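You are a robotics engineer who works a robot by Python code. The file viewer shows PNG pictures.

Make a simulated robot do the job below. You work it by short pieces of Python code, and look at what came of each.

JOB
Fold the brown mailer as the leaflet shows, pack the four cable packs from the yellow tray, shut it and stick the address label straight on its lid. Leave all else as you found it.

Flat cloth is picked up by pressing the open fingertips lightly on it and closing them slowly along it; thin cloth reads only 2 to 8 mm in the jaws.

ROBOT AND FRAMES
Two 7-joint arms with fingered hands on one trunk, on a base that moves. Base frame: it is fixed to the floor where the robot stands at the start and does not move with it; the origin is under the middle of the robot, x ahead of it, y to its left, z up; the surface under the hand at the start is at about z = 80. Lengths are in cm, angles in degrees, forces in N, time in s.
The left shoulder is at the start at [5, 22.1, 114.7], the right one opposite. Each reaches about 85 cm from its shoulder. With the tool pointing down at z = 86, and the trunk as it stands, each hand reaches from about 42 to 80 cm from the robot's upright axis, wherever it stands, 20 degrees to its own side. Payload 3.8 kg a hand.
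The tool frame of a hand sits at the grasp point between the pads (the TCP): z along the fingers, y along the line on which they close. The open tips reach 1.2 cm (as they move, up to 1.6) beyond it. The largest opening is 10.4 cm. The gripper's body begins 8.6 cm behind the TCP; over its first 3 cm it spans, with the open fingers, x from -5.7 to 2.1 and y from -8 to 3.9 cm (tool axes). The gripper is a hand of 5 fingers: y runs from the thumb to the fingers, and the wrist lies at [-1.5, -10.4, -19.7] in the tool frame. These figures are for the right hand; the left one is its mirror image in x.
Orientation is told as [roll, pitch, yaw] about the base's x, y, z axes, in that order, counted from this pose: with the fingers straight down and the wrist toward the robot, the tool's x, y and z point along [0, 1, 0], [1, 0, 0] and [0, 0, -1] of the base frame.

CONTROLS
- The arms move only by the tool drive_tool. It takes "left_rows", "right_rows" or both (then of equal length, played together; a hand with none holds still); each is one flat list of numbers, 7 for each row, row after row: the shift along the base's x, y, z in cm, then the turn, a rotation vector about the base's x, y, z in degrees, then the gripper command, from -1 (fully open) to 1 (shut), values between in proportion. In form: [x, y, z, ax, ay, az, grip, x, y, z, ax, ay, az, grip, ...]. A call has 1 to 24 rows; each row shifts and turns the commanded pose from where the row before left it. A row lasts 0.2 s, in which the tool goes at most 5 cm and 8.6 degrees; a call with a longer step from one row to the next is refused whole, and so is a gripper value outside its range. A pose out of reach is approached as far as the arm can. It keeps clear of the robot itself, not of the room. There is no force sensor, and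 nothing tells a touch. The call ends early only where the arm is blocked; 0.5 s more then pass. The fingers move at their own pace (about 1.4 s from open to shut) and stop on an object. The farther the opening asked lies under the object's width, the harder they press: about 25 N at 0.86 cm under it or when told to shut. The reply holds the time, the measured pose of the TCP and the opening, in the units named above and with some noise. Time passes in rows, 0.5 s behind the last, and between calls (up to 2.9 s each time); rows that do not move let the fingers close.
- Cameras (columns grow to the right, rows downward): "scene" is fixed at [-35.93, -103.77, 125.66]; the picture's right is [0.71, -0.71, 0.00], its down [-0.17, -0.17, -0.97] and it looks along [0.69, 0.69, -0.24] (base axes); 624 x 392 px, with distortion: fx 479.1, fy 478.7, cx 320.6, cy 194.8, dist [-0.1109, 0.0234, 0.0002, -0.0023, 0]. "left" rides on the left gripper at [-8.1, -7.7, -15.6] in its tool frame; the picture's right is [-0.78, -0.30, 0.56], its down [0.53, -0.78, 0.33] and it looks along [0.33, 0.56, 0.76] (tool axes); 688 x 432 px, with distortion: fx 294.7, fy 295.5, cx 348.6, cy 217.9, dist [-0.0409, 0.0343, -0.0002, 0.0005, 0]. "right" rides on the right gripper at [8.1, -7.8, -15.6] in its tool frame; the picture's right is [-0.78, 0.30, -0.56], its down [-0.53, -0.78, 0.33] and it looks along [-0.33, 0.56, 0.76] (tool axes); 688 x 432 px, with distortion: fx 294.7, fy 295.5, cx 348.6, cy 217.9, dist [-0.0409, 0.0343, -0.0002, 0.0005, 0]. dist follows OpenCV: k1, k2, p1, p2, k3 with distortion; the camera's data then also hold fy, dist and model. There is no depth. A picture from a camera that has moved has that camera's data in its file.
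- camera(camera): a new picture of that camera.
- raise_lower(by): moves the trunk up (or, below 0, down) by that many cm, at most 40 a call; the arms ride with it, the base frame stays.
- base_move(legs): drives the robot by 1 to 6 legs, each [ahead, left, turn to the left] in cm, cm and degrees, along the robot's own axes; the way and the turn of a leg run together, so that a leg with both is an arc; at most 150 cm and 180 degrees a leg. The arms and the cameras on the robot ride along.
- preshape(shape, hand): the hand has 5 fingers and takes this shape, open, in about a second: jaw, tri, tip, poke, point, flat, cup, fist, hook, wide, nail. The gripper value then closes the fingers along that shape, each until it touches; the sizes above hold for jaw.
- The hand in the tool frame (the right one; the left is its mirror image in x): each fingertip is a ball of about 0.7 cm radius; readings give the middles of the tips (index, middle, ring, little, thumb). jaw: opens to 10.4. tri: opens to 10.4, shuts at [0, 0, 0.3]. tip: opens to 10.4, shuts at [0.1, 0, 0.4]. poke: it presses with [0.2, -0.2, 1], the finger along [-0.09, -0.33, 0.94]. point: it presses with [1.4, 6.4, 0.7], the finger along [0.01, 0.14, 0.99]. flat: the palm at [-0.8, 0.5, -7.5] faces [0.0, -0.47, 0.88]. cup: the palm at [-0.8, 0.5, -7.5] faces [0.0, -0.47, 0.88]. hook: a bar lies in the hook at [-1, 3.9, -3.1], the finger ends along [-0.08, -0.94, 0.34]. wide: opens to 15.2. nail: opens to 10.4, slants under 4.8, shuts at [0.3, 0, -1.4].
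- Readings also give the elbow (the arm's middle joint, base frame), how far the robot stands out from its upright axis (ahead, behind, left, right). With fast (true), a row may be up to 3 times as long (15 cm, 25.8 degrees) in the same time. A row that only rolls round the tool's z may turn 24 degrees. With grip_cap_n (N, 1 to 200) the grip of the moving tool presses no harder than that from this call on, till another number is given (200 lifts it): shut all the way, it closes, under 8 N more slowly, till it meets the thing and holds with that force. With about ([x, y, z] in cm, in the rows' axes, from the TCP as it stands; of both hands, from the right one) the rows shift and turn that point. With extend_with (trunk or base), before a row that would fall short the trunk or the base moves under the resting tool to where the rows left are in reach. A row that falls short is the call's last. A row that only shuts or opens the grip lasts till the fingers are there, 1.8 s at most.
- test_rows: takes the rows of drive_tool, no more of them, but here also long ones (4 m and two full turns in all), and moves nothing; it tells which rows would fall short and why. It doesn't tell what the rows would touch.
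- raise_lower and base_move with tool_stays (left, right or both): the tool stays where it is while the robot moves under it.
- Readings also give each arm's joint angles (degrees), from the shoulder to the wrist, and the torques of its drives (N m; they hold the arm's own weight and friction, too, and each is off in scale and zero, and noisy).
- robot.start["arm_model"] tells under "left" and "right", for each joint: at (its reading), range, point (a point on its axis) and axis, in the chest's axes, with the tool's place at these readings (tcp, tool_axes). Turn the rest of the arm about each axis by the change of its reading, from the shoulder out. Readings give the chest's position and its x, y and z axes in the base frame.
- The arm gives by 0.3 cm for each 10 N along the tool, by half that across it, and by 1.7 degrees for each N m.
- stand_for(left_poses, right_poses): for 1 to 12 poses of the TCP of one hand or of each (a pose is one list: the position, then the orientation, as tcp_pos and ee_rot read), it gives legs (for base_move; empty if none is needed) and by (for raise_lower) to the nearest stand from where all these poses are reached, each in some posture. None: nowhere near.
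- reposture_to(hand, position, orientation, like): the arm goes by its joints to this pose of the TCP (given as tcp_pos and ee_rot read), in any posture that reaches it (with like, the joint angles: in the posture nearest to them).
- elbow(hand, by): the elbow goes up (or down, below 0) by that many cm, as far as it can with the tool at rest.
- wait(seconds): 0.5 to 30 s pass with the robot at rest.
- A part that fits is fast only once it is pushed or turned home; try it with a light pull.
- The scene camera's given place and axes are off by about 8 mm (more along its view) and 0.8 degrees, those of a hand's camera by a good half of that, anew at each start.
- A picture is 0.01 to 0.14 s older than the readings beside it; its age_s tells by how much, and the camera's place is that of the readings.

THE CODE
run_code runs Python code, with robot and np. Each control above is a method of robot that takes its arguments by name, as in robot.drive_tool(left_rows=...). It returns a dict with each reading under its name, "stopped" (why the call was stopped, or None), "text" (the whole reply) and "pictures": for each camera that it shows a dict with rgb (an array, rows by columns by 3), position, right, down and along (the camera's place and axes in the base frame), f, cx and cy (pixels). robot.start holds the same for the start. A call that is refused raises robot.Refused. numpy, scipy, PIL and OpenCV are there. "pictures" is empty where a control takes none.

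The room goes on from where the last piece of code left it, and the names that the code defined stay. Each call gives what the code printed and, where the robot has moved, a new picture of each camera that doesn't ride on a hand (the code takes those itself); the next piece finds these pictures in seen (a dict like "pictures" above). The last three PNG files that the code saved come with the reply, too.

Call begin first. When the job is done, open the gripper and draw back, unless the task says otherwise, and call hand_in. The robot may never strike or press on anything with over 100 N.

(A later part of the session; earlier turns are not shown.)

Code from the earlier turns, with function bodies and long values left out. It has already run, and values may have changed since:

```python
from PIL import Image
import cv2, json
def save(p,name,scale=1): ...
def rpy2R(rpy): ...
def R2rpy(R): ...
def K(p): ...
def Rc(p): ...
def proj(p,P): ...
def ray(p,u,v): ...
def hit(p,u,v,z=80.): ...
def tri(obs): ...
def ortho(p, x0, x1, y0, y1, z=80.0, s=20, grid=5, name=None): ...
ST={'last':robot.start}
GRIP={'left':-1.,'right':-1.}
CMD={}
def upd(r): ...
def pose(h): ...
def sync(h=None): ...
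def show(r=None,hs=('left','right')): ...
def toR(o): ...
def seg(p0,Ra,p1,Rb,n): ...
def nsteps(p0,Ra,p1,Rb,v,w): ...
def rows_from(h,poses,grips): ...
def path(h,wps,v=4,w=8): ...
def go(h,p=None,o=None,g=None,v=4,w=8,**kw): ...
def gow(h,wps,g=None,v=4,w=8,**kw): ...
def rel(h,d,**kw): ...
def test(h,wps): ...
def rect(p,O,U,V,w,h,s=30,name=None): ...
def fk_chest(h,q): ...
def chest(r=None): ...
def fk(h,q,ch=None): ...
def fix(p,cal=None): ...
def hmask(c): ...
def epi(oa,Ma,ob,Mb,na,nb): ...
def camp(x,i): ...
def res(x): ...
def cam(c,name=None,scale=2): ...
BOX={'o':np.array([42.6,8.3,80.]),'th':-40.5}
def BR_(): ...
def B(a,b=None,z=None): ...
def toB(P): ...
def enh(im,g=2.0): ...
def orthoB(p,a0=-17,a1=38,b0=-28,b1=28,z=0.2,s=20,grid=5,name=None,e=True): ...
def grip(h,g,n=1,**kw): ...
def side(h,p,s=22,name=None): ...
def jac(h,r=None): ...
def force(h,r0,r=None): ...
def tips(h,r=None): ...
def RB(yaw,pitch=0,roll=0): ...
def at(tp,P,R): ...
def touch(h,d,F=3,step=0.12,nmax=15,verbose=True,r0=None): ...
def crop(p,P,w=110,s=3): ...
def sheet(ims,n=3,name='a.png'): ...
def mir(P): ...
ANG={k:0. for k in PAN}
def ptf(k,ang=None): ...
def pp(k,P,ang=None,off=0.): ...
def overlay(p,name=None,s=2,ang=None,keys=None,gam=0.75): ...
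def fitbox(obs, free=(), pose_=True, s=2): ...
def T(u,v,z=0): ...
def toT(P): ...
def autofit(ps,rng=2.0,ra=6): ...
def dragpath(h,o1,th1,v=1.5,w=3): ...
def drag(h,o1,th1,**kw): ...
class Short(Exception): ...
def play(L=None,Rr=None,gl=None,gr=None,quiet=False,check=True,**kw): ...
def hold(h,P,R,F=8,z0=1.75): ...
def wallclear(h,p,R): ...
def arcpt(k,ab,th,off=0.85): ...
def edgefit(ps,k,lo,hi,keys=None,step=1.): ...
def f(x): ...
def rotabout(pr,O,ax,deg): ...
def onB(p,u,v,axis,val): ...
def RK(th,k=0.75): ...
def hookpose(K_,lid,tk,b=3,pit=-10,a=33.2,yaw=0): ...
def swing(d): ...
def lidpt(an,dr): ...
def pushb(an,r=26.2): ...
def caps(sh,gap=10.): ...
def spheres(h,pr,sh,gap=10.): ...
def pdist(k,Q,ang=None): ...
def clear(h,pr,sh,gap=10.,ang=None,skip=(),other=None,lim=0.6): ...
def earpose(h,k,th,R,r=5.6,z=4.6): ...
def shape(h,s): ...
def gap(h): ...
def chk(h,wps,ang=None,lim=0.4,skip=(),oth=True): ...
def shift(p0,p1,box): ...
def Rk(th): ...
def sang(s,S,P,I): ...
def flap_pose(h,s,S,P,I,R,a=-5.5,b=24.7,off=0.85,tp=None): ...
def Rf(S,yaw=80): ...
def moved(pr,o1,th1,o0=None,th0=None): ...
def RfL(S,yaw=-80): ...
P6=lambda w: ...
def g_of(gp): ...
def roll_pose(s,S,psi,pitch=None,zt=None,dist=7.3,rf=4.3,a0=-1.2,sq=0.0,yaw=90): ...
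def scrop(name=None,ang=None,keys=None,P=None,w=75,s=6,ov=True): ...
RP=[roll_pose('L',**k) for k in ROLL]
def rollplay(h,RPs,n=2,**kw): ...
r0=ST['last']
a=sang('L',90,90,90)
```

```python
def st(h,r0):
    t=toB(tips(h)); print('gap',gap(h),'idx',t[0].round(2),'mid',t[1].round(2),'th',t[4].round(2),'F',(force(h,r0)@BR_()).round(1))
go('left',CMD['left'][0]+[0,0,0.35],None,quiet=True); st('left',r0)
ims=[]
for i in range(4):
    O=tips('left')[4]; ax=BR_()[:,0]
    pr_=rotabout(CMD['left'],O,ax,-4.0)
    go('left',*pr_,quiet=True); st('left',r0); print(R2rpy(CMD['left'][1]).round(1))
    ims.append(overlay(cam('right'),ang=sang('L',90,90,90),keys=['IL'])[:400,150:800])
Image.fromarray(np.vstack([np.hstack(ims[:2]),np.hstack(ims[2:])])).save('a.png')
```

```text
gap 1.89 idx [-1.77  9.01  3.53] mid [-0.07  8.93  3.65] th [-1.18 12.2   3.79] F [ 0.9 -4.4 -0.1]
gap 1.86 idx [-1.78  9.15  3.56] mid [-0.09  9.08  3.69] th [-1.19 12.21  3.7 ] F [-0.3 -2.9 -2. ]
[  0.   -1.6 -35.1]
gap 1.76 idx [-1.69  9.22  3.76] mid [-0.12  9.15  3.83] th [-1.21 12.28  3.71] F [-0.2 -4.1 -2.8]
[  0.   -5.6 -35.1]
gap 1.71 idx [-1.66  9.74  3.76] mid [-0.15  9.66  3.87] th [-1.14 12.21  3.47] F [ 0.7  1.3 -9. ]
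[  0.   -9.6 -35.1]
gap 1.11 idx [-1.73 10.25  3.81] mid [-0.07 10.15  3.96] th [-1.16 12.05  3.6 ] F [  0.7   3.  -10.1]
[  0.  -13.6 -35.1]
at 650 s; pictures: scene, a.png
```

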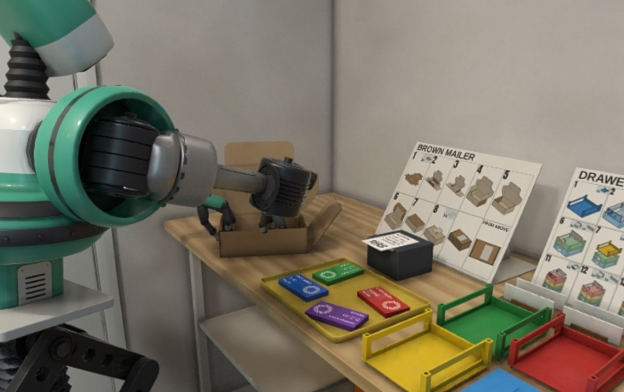

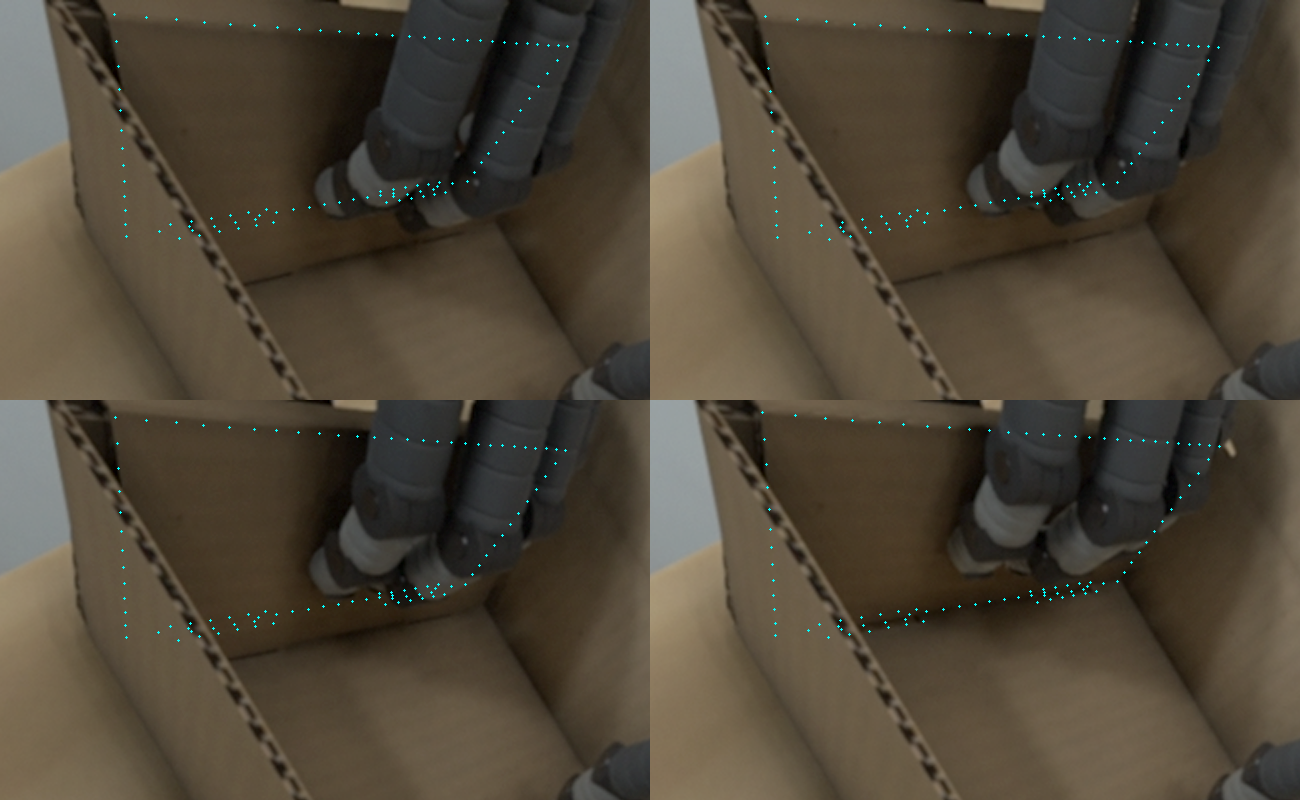

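```python
ims=[]
def rv(): ims.append(overlay(cam('right'),ang=sang('L',90,90,90),keys=['IL'])[:400,150:800])
grip('left',1.0); st('left',r0); rv()
for i in range(3):
    O=tips('left')[4]; pr_=rotabout(CMD['left'],O,BR_()[:,0],4.0)
    go('left',*pr_,quiet=True); st('left',r0)
rv()
grip('left',g_of(1.8)); st('left',r0); rv()
grip('left',g_of(3.0)); st('left',r0); rv()
Image.fromarray(np.vstack([np.hstack(ims[:2]),np.hstack(ims[2:])])).save('a.png'); cam('left','l.png')
```

```text
grip left 1.0 gap 0.85 [[-0.59, 0.94, 0.35], [1.05, 0.97, 0.21], [2.8, 1.16, -0.1], [4.27, 1.31, -1.15], [0.0, -0.83, 0.1]]
gap 0.85 idx [-1.75 10.24  3.87] mid [-0.11 10.23  4.02] th [-1.15 12.02  3.71] F [ 0.5  3.4 -8.6]
gap 0.85 idx [-1.75 10.2   3.8 ] mid [-0.11 10.19  3.94] th [-1.16 12.16  3.67] F [ 1.   5.5 -6.1]
gap 0.82 idx [-1.78 10.23  3.76] mid [-0.15 10.2   3.91] th [-1.2  12.19  3.77] F [ 0.6  5.9 -5.5]
gap 0.82 idx [-1.79 10.22  3.68] mid [-0.15 10.19  3.82] th [-1.2  12.18  3.82] F [ 0.8  4.2 -5.6]
grip left 0.648780487804878 gap 1.84 [[-0.57, 1.58, 0.4], [1.12, 1.62, 0.42], [2.81, 1.71, -0.03], [4.28, 1.87, -1.17], [-0.01, -1.67, 0.27]]
gap 1.84 idx [-1.85  9.53  3.42] mid [-0.16  9.49  3.41] th [-1.28 12.78  3.46] F [ 0.3 -0.1 -3.9]
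grip left 0.41463414634146334 gap 3.04 [[-0.56, 2.21, 0.35], [1.08, 2.35, 0.39], [2.8, 2.34, -0.03], [4.2, 2.36, -1.18], [0.03, -2.3, 0.23]]
gap 3.04 idx [-1.82  8.9   3.5 ] mid [-0.18  8.76  3.47] th [-1.23 13.41  3.5 ] F [ 0.1 -0.5 -4. ]
at 655 s; pictures: scene, a.png, l.png
```

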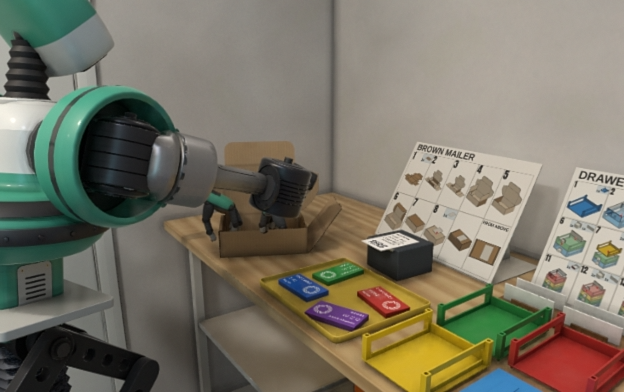

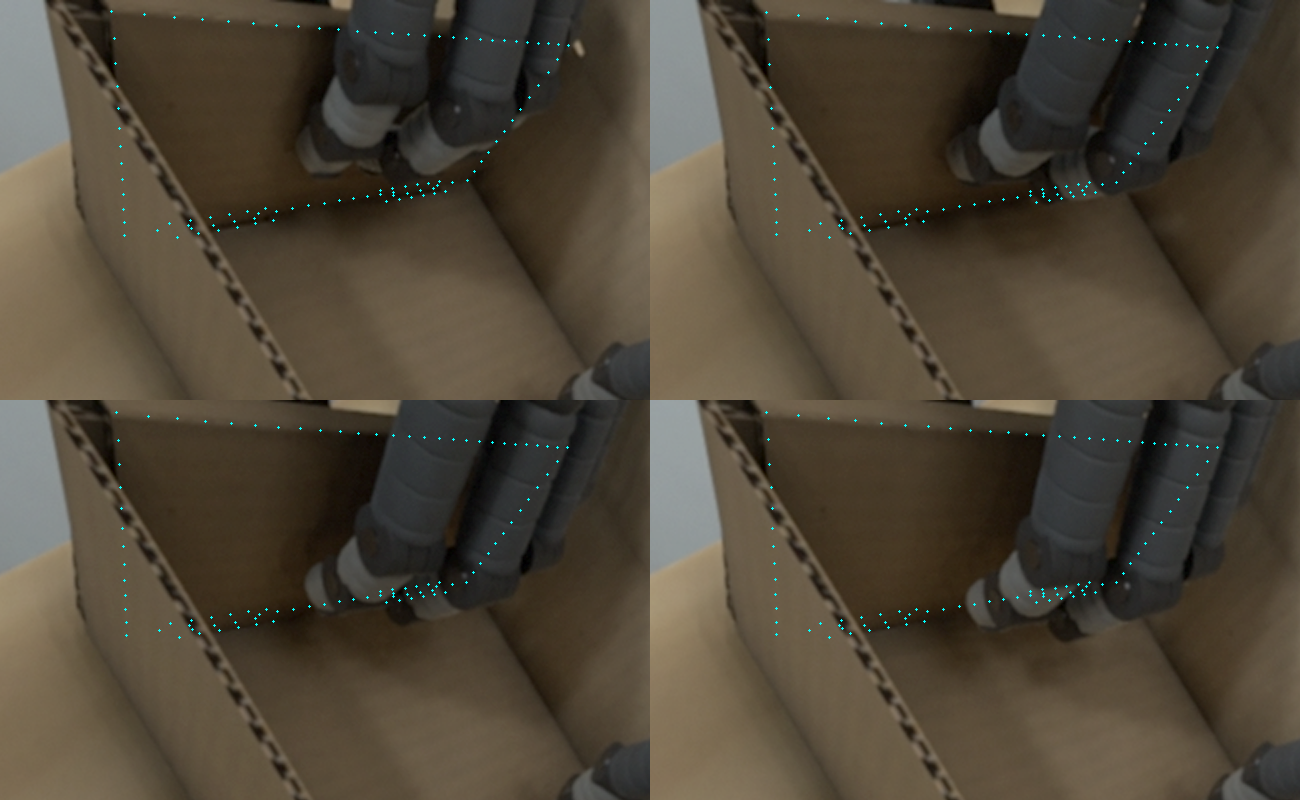

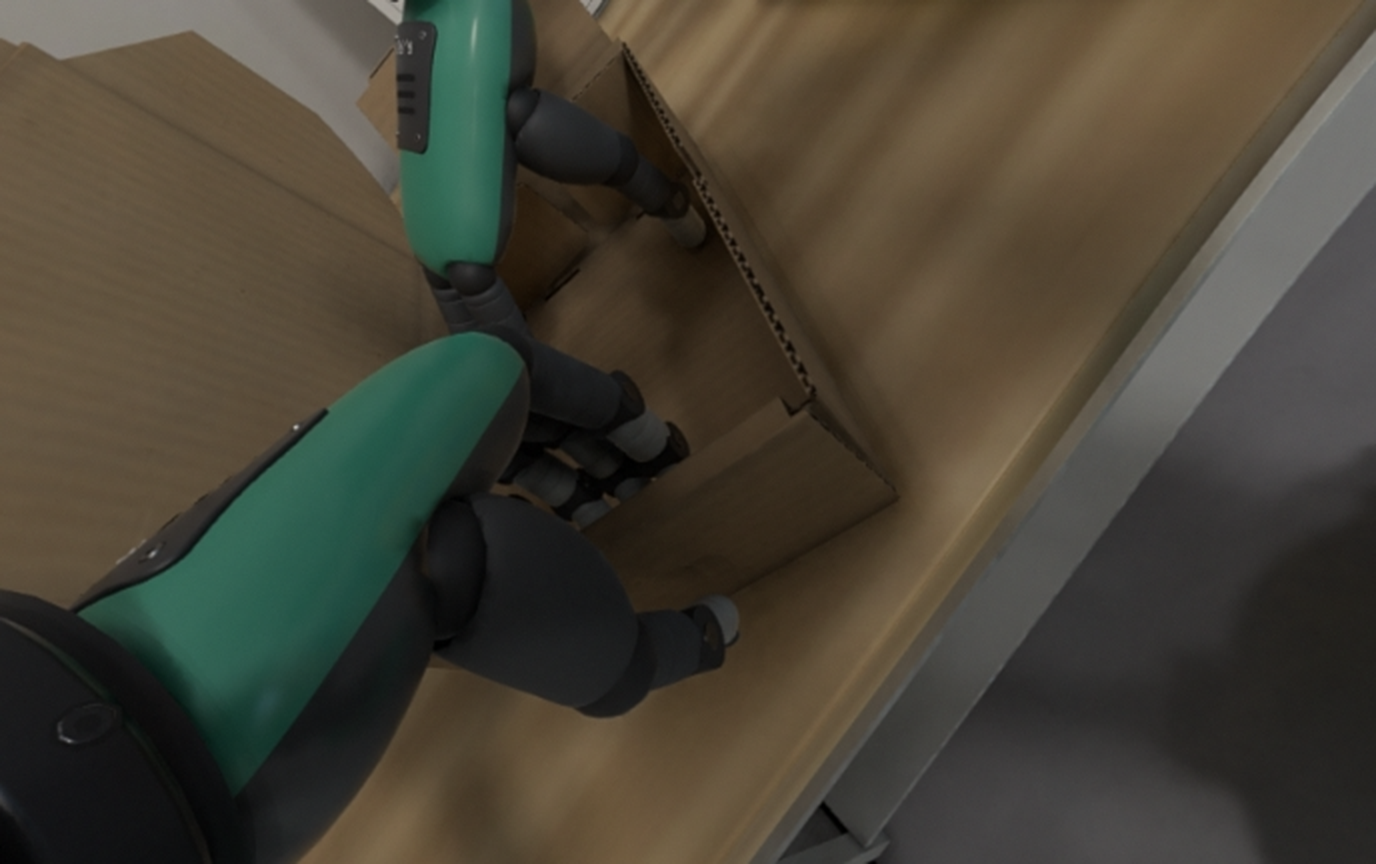

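```python
ANG.update(SL=90,PL=90,IL=90)
w=[(CMD['left'][0]+[0,0,3],None)]
gow('left',w,v=2,quiet=True)
p1=cam('left')
w=[(CMD['left'][0]+[0,0,3.5],None),(B(-1,18,9),RB(-90,-25))]
chk('left',w); gow('left',w,v=2.5)
p2=cam('left','l.png')
def zoom(p,P,w=60,s=8,gain=None):
    u,v=proj(p,P)[0]; u,v=int(u),int(v); im=p['rgb'][max(0,v-w):v+w,max(0,u-w):u+w].astype(float)
    lo,hi=np.percentile(im,[1,99]); im=np.clip((im-lo)/(hi-lo)*255,0,255).astype(np.uint8)
    return cv2.resize(im,(2*w*s//2,2*w*s//2),interpolation=cv2.INTER_CUBIC)
Image.fromarray(np.hstack([zoom(p1,B(-1.2,11.4,3.7),70),zoom(p2,B(-1.2,11.4,3.7),70)])).save('a.png')
pr=cam('right'); im=pr['rgb'][:170,90:400].astype(float); im=np.clip(im*2.2,0,255).astype(np.uint8); Image.fromarray(cv2.resize(im,None,fx=4,fy=4,interpolation=cv2.INTER_CUBIC)).save('r.png')
```

```text
clear left {}
t 657.1 stopped None
  left [23.7, 5.48, 89.11] [0.2, -25.3, -35.2] gap 3.04 err [-0.17  0.12  0.11] q [20.1, 32.5, -13.5, 114.0, 65.6, -57.9, -28.7] elb [-20.78, 19.97, 91.04]
at 657 s; pictures: scene, l.png, a.png, r.png
```

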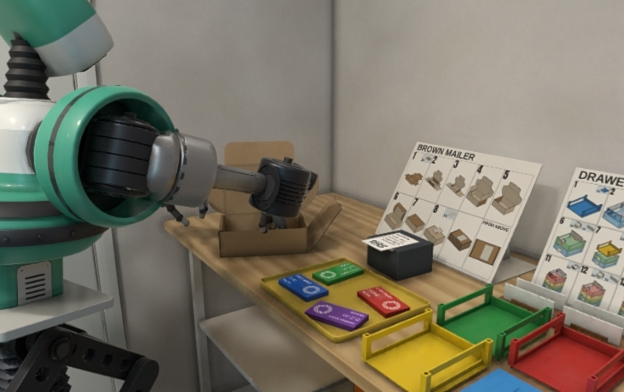

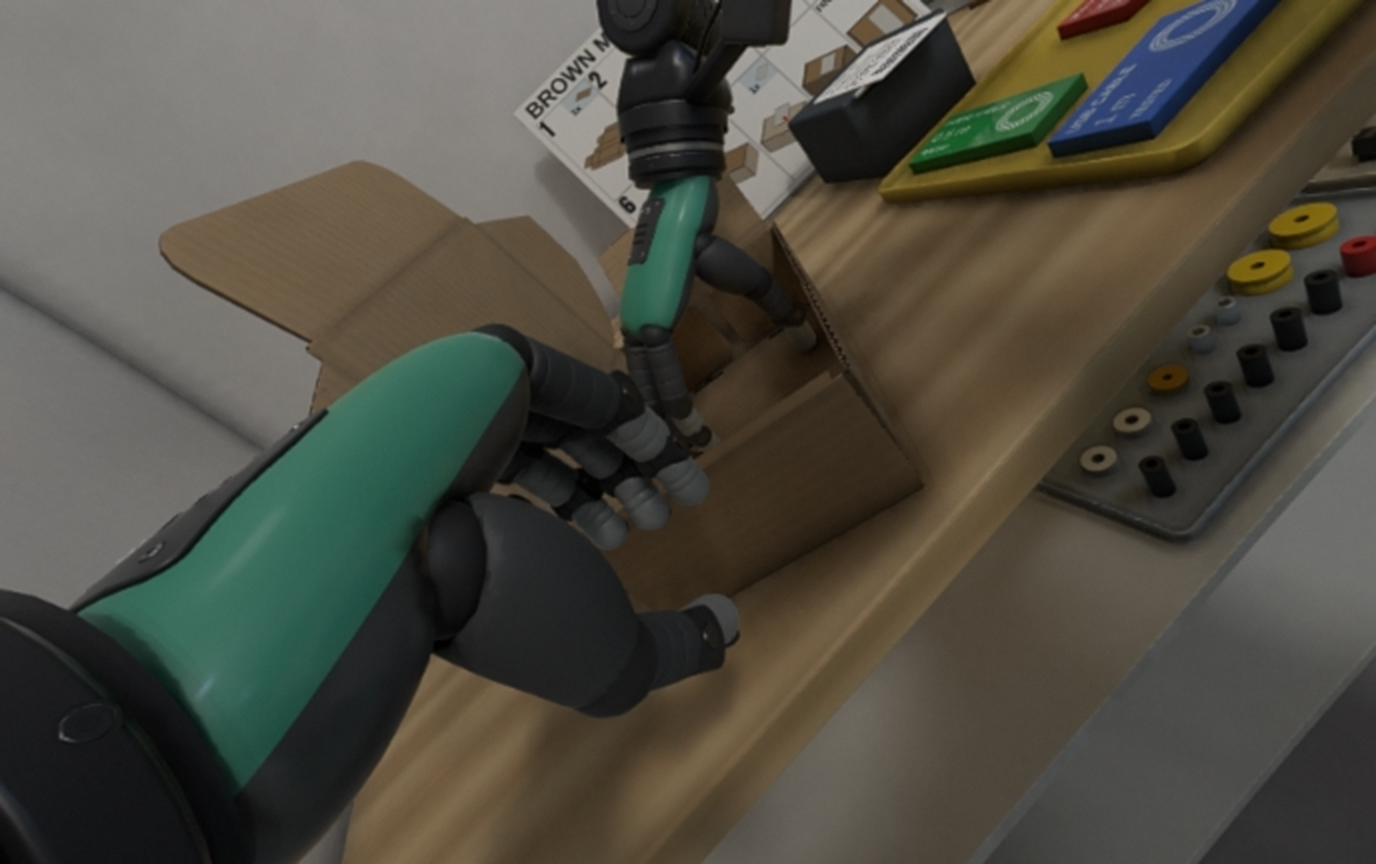

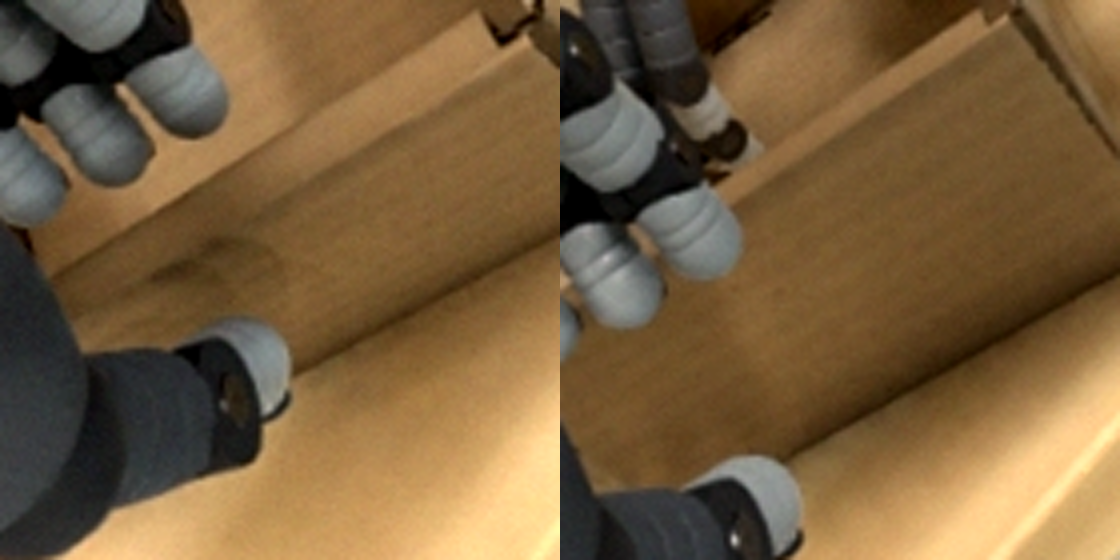

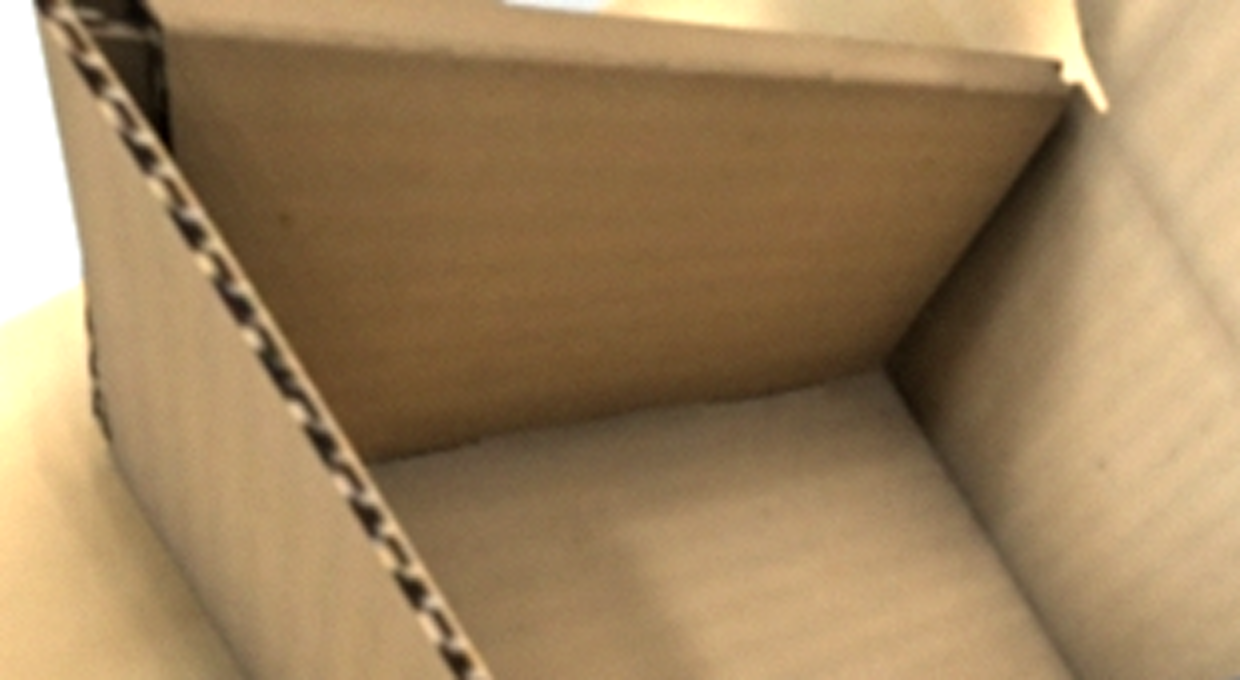

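```python
w=[(B(-1.1,-3,2.5),None),(B(-2,-4,12),None),([42,-24,100],[0,0,45]),([44,-34,100],[0,0,25])]
chk('right',w); print(test('right',w).split('\n')[0]); gow('right',w,v=3.5)
grip('left',0.2)
g0=(B(pp('F',(-11.8,-3.2))[0]),RB(-8,-6))
o1=np.array([40.5,3.0,80]); th1=-36
ws=[(B(-4,14,14),RB(-60,-10)),(g0[0]+[0,0,8],g0[1]),g0]
print(test('left',ws+[moved(g0,BOX['o']+(o1-BOX['o'])*f,BOX['th']+(th1-BOX['th'])*f) for f in (.25,.5,.75,1)]).split('\n')[0]); o=chk('left',ws)
if min(o.values(),default=1)>0: gow('left',ws,v=3)
pl=cam('left'); overlay(pl,'l.png')
```

```text
clear right {'idx/base': -0.1, 'thumb/base': -0.0, 'fing/base': -0.1, 'TABLE/idx': 0.2}
every row is in reach
t 660.1 stopped None
  right [44.04, -34.08, 99.88] [0.0, 0.1, 24.8] gap 8.37 err [ 0.04 -0.08 -0.12] q [95.4, 68.4, -79.9, 94.8, 77.4, -62.9, 20.8] elb [9.49, -59.83, 114.79]
grip left 0.2 gap 4.08 [[-0.7, 2.76, 0.4], [1.12, 2.78, 0.36], [2.8, 2.84, -0.08], [4.15, 3.09, -1.12], [-0.03, -2.89, 0.31]]
every row is in reach
  clear left {}
t 665.0 stopped None
  left [37.54, -12.24, 84.56] [0.1, -6.0, 46.8] gap 4.08 err [ 0.15  0.02 -0.21] q [76.3, -13.0, -79.8, 52.9, 21.4, -91.8, 93.6] elb [3.33, 1.66, 105.18]
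at 665 s; pictures: scene, l.png
```

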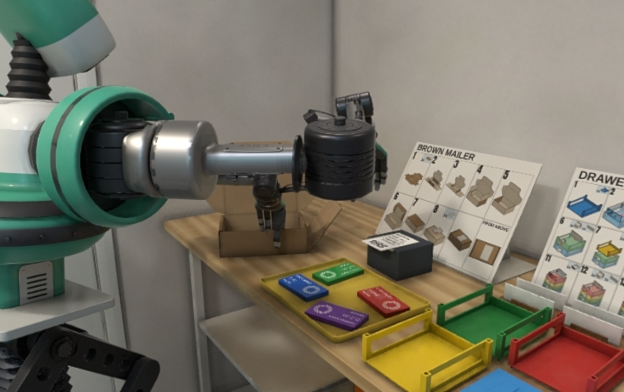

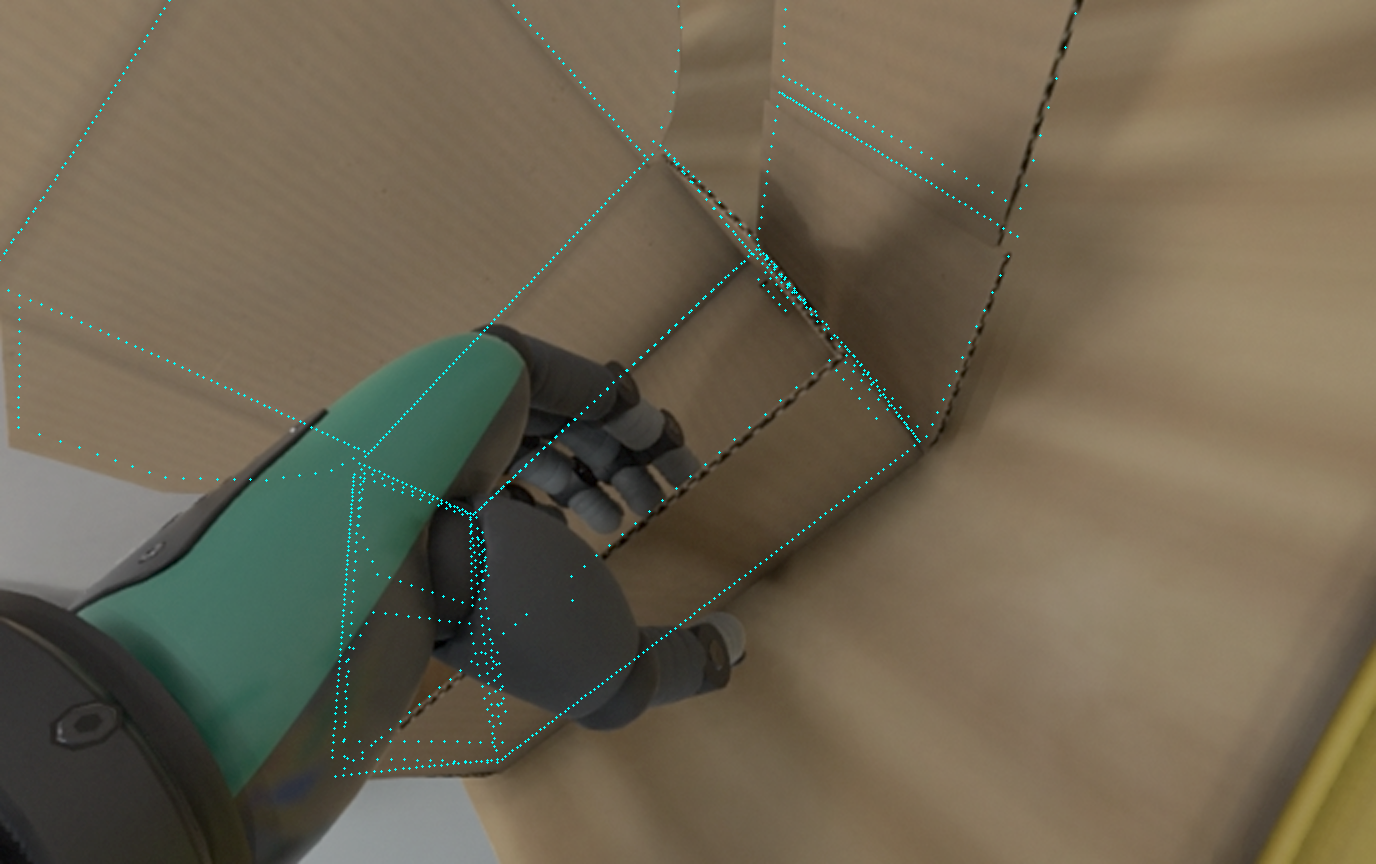

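```python
grip('left',1.0)
rel('left',[0,0,0.15],quiet=True)
drag('left',np.array([41,0,80.]),10.0)
drag('left',o1,th1)
rel('left',[0,0,-0.15],quiet=True)
grip('left',0.2)
w=[(CMD['left'][0]+[0,0,5],None),(B(-3,3,12),RB(-30))]
chk('left',w); gow('left',w,v=2.5); print(toT(np.array(ST['last']['left_elbow'])).round(1))
pl=cam('left'); autofit([pl],1.5,5); overlay(pl,'l.png'); overlay(cam('scene'),'s.png')
```

```text
grip left 1.0 gap 0.0 [[-0.62, 0.46, 0.47], [1.15, 0.4, 0.39], [2.78, 0.22, 0.09], [4.17, 0.28, -1.2], [-0.16, -0.67, 0.31]]
t 671.2 stopped None
  left [33.97, -4.36, 84.88] [0.0, -6.2, 2.0] gap 0.0 err [-0.07  0.12 -0.04] q [78.5, 24.8, -85.2, 92.5, 35.0, -63.0, 62.2] elb [-1.31, 19.98, 105.97]
t 675.0 stopped None
  left [32.36, 4.79, 85.08] [0.1, -6.2, -44.0] gap 0.0 err [-0.08 -0.11  0.16] q [80.2, 39.3, -83.2, 81.2, 96.3, -43.5, -28.5] elb [-6.37, 25.74, 107.68]
grip left 0.2 gap 4.04 [[-0.63, 2.75, 0.46], [1.14, 2.85, 0.45], [2.71, 2.76, 0.07], [4.2, 3.13, -1.18], [-0.03, -2.89, 0.29]]
  clear left {}
Traceback (most recent call last):
  File "code115", line 8, in <module>
    chk('left',w); gow('left',w,v=2.5); print(toT(np.array(ST['last']['left_elbow'])).round(1))
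                   ~~~^^^^^^^^^^^^^^^^
  File "code3", line 66, in gow
    return play(L=ps,gl=g,**kw) if h=='left' else play(Rr=ps,gr=g,**kw)
           ~~~~^^^^^^^^^^^^^^^^
  File "code32", line 17, in play
    if 'short' in t: raise Short(t[:500])
                     ^^^^^^^^^^^^^^^^^^^^
Short: left hand would fall short: row 6 (row 6: the arm is stretched; short by 0.4 cm and 1.0 degrees; the last pose is in reach with the trunk moved by -5.0 cm; with extend_with the robot looks for a place from which the rows are in reach)
left fingertips at the last pose, as now bent (base frame): [[40.3, 4.4, 91.6], [41.9, 5.1, 91.6], [43.3, 5.8, 92.0], [44.8, 6.1, 93.2], [38.6, 9.9, 91.7]]
at 677 s; pictures: scene
```

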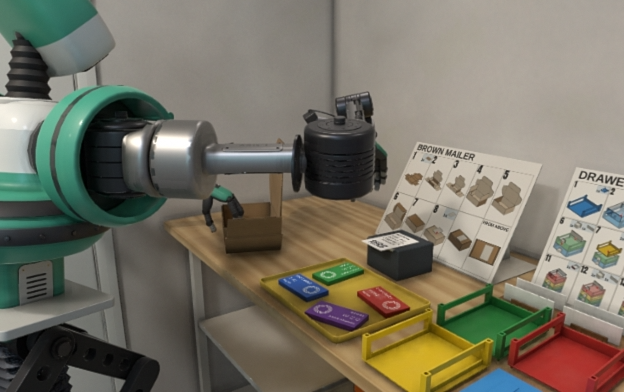

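```python
gow('left',[(CMD['left'][0]+[0,0,5],None),(CMD['left'][0]+[-4,6,10],None)],v=3,quiet=True)
pl=cam('left'); autofit([pl],1.5,5); overlay(pl,'a.png')
r=upd(robot.base_move(legs=[[0,0,-12.4],[5,0,0]],tool_stays='both')); sync(); show(); print(r['text'][-260:])
pl=cam('left'); autofit([pl],1.5,5); overlay(pl,'l.png'); overlay(cam('scene'),'s.png')
```

```text
box [ 43.76   1.99 -38.2 ] T [19.5  5.   0. ] score 2.86
t 682.5 stopped None
  left [28.2, 10.97, 94.91] [0.1, -6.2, -44.0] gap 4.07 err [0. 0. 0.] q [79.9, 83.1, -74.2, 114.3, 103.7, -48.6, -24.5] elb [-10.73, 32.47, 114.13]
  right [44.03, -33.98, 99.82] [-0.1, 0.0, 25.0] gap 8.37 err [0. 0. 0.] q [96.1, 55.2, -80.9, 96.5, 75.8, -63.5, 23.6] elb [10.68, -61.1, 115.11]
]
trunk travel left (down, up): [-23.0, 22.7]
robot x, y, heading: [-16.76, -19.12, 5.1]
stands out: [67.2, 36.9, 57.4, 51.5]
chest position: [-16.26, -18.87, 115.76]
chest axes: [[0.9871, 0.0867, -0.1348], [-0.0875, 0.9962, -0.0001], [0.1343, 0.0118, 0.9909]]
box [ 43.79   1.98 -36.9 ] T [19.5  5.   0. ] score 3.1
at 682 s; pictures: scene, a.png, l.png, s.png
```

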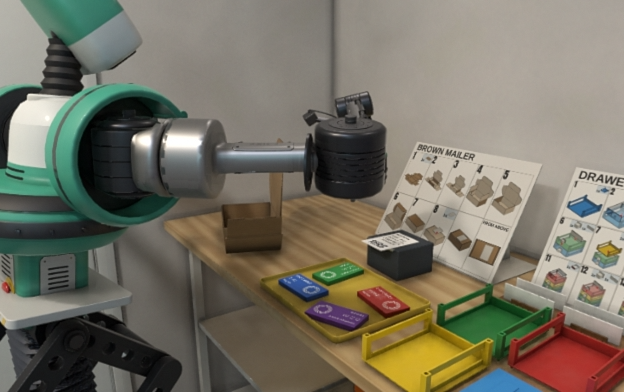

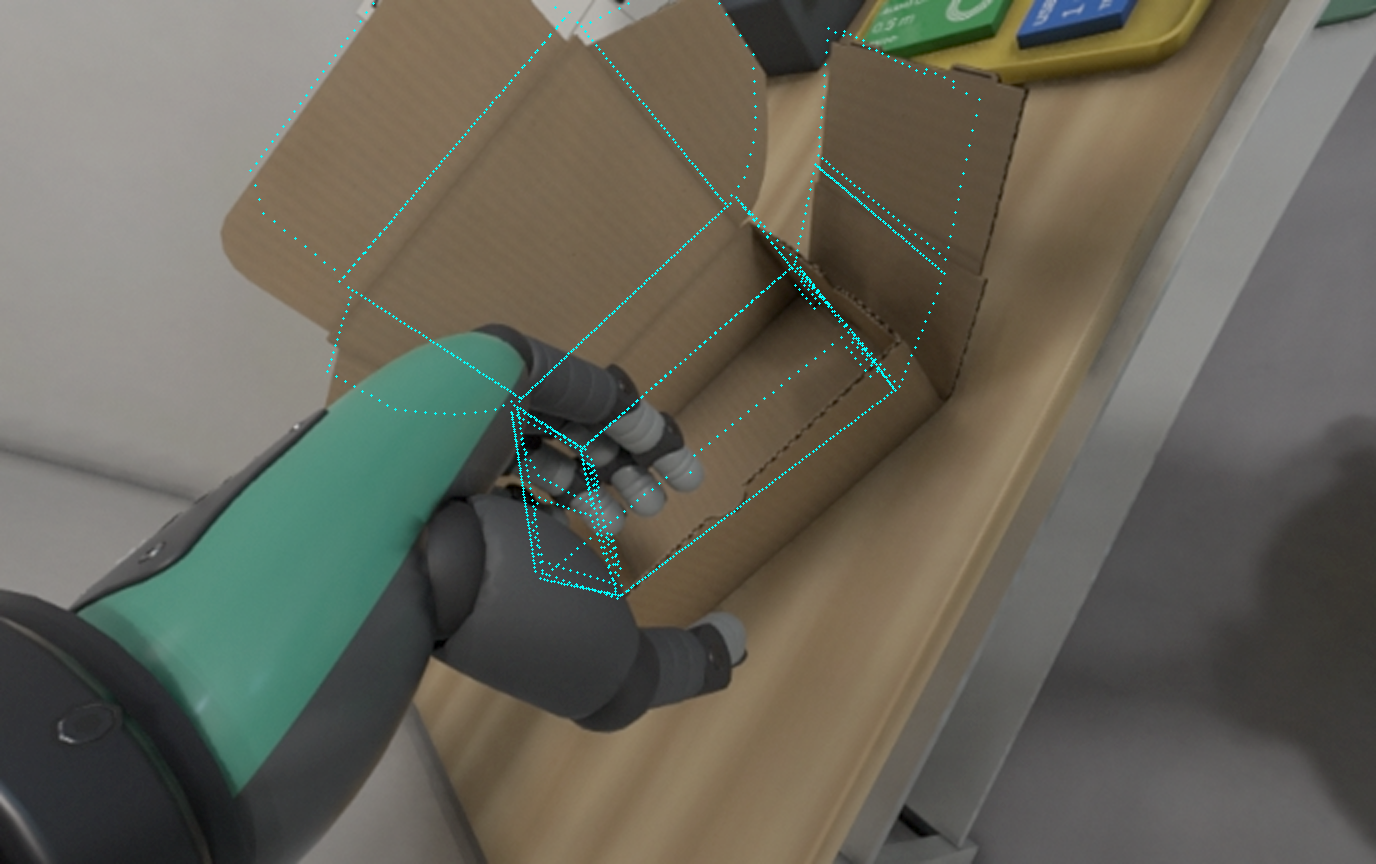

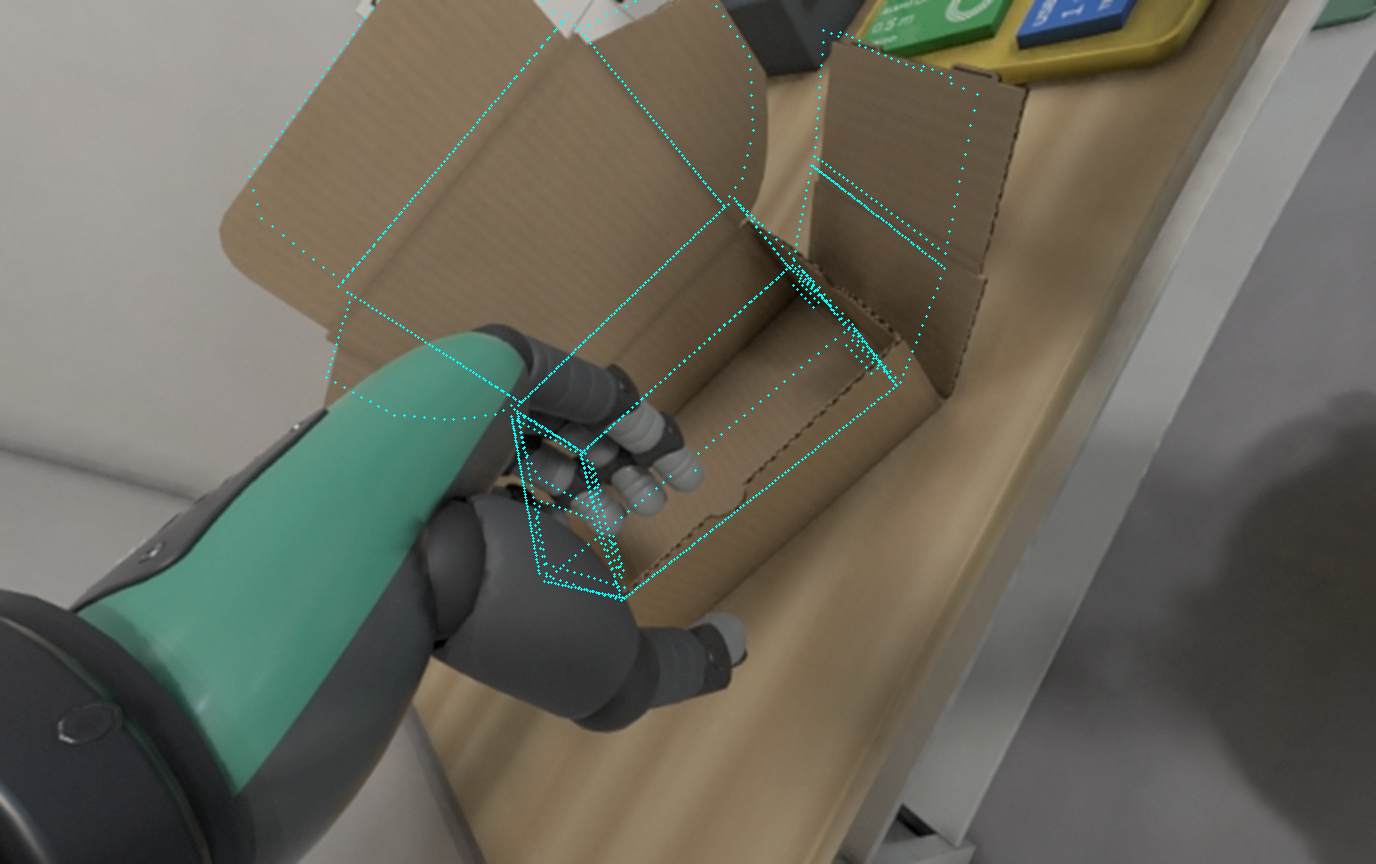

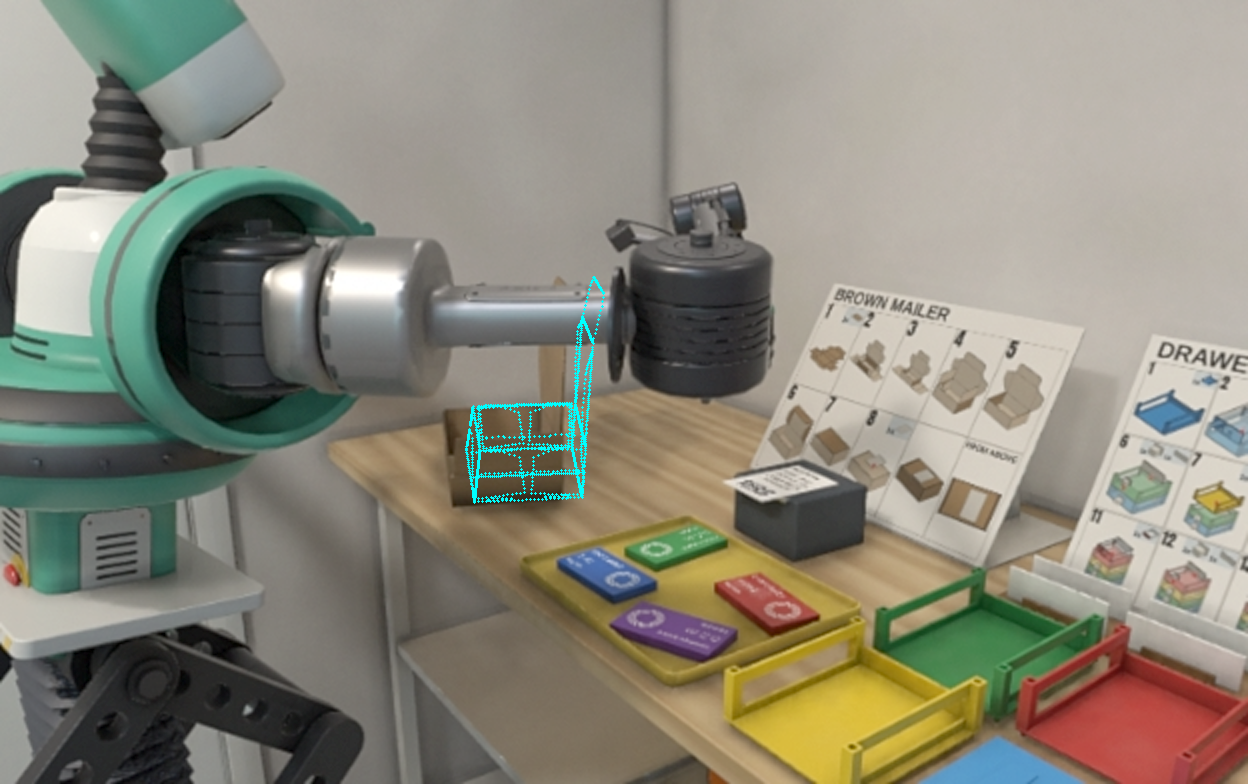

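```python
BOX['o']=o1.copy(); BOX['th']=-36
fitbox([(pl,'base',(-7.25,-11.35),945,398),(pl,'F',(-14.3,-11),899,341),(pl,'K',(14.2,-11),751,222),(pl,'SR',(-7.35,-18.4),986,277),(pl,'IR',(-6.8,-26),1027,89),(pl,'IR',(6.8,-26),834,42),(pl,'lid',(28.1,10.2),329,341),(pl,'lid',(28.1,-10.2),577,35)],free=('SR','IR','F','K'))
w=[(B(-3,3,13),RB(-25))]
print(test('left',w+[(B(-1,3,2.2),RB(-30)),(B(-1,3,0.3),RB(-30))]).split('\n')[0]); chk('left',w)
wr=[([36,-22,98],[0,0,35]),(B(-2,-27,17),RB(85,-20))]
print(test('right',wr).split('\n')[0]); chk('right',wr)
overlay(pl,'l.png')
```

```text
box [40.71  3.77 80.  ] -32.1 {'SR': np.float64(50.0), 'IR': np.float64(0.1), 'F': np.float64(84.1), 'K': np.float64(88.9)} res [-0.9  0.8  0.4 -0.5 -1.2 -1.   0.4  0.9  0.7  0.  -1.2 -1.7 -1.9  0.1
  0.5 -0.5]
every row is in reach
  clear left {}
every row is in reach
  clear right {}
at 682 s; pictures: scene, l.png
```

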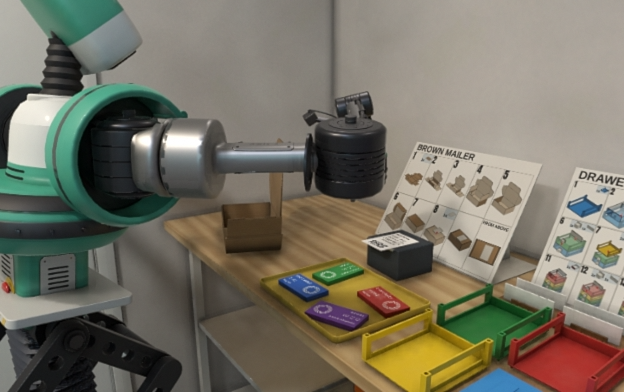

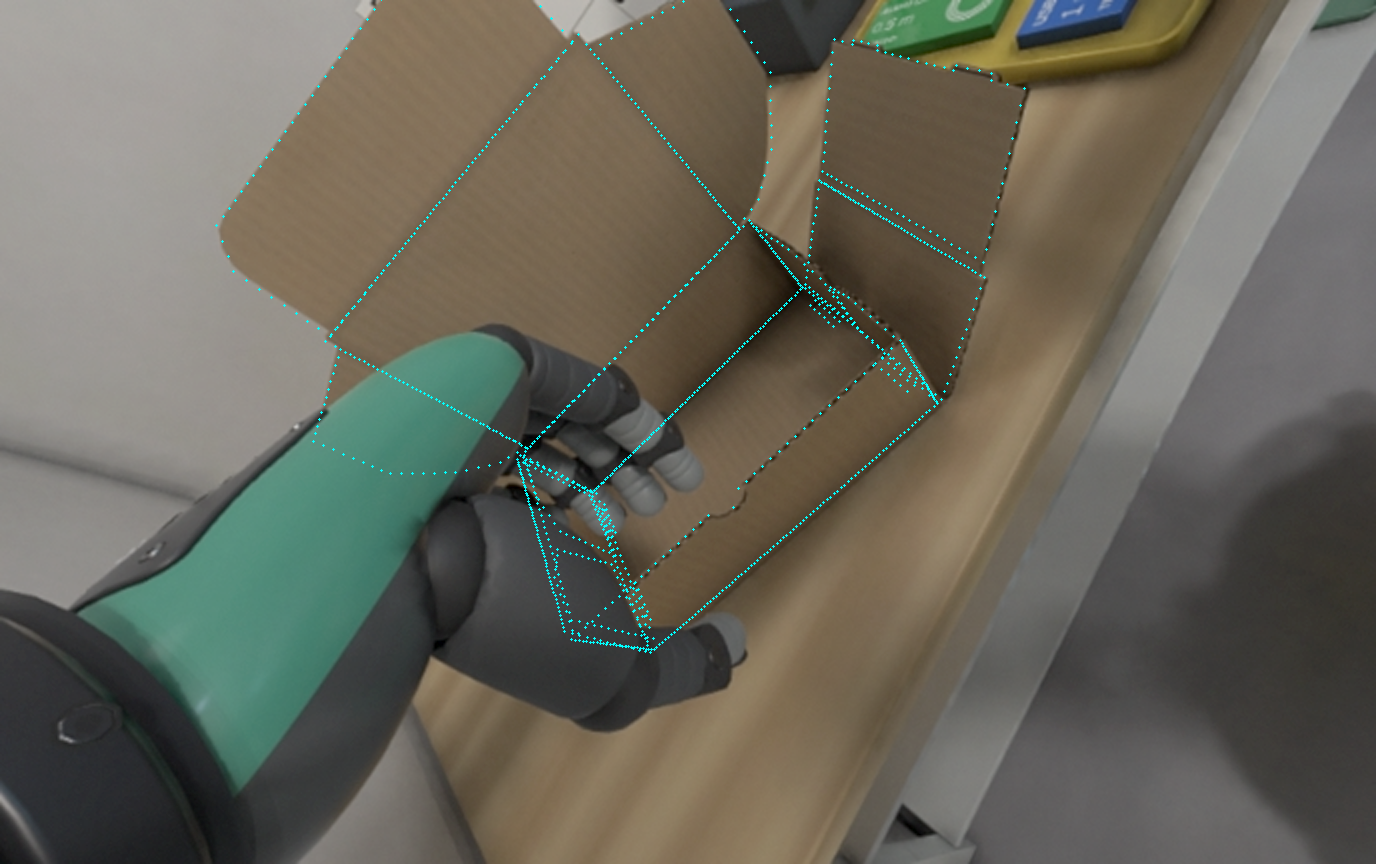

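```python
ANG.update(PR=2.5,IR=2.5,K=88,lid=0)
grip('left',-0.6)
w=[(B(-3,3,13),RB(-25)),(B(-1.2,3,10),RB(-30)),(B(-1,3,2.2),RB(-30))]
o=chk('left',w); assert min(o.values(),default=1)>-0.1
gow('left',w,v=3,quiet=True)
pl=cam('left'); autofit([pl],0.8,2); overlay(pl,'l.png')
hold('left',B(-1,3,1.3),RB(-30),F=13); print(toT(np.array(ST['last']['left_elbow'])).round(1))
gow('right',wr[:1],v=4,quiet=True); shape('right','nail'); grip('right',0.15)
q0=flap_pose('right','R',43,2,2,RB(80,-20),a=-2.0); 
w=[(q0[0]+BR_()@[0,-4,6],q0[1]),(q0[0]+BR_()@[0,-2,0.5],q0[1]),q0]
o=chk('right',w); print(test('right',w).split('\n')[0])
if min(o.values(),default=1)>0: gow('right',w,v=3)
overlay(cam('right'),'r.png')
```

```text
grip left -0.6 gap 8.22 [[-0.6, 4.76, 0.39], [1.06, 4.88, 0.42], [2.71, 4.88, 0.07], [4.18, 4.85, -1.47], [-0.04, -4.95, 0.37]]
  clear left {'fing/lid': 0.3, 'fing/K': 0.2}
box [ 40.57   3.56 -32.6 ] T [16.1  6.1  0. ] score 3.36
left holds [ 0.3  1.8 13.7] [-1.   3.   0.5] [[3.0, 0.2, 1.1], [-5.3, 5.6, 1.0]]
[-21.   20.   26.5]
grip right 0.15 gap 4.4 [[0.08, 2.88, -1.46], [-0.96, -0.51, -4.71], [-2.48, -0.72, -5.54], [-3.67, -0.9, -6.19], [0.08, -2.98, -1.55]]
  clear right {'curl/IR': -0.6}
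every row is in reach
at 694 s; pictures: scene, l.png, r.png
```

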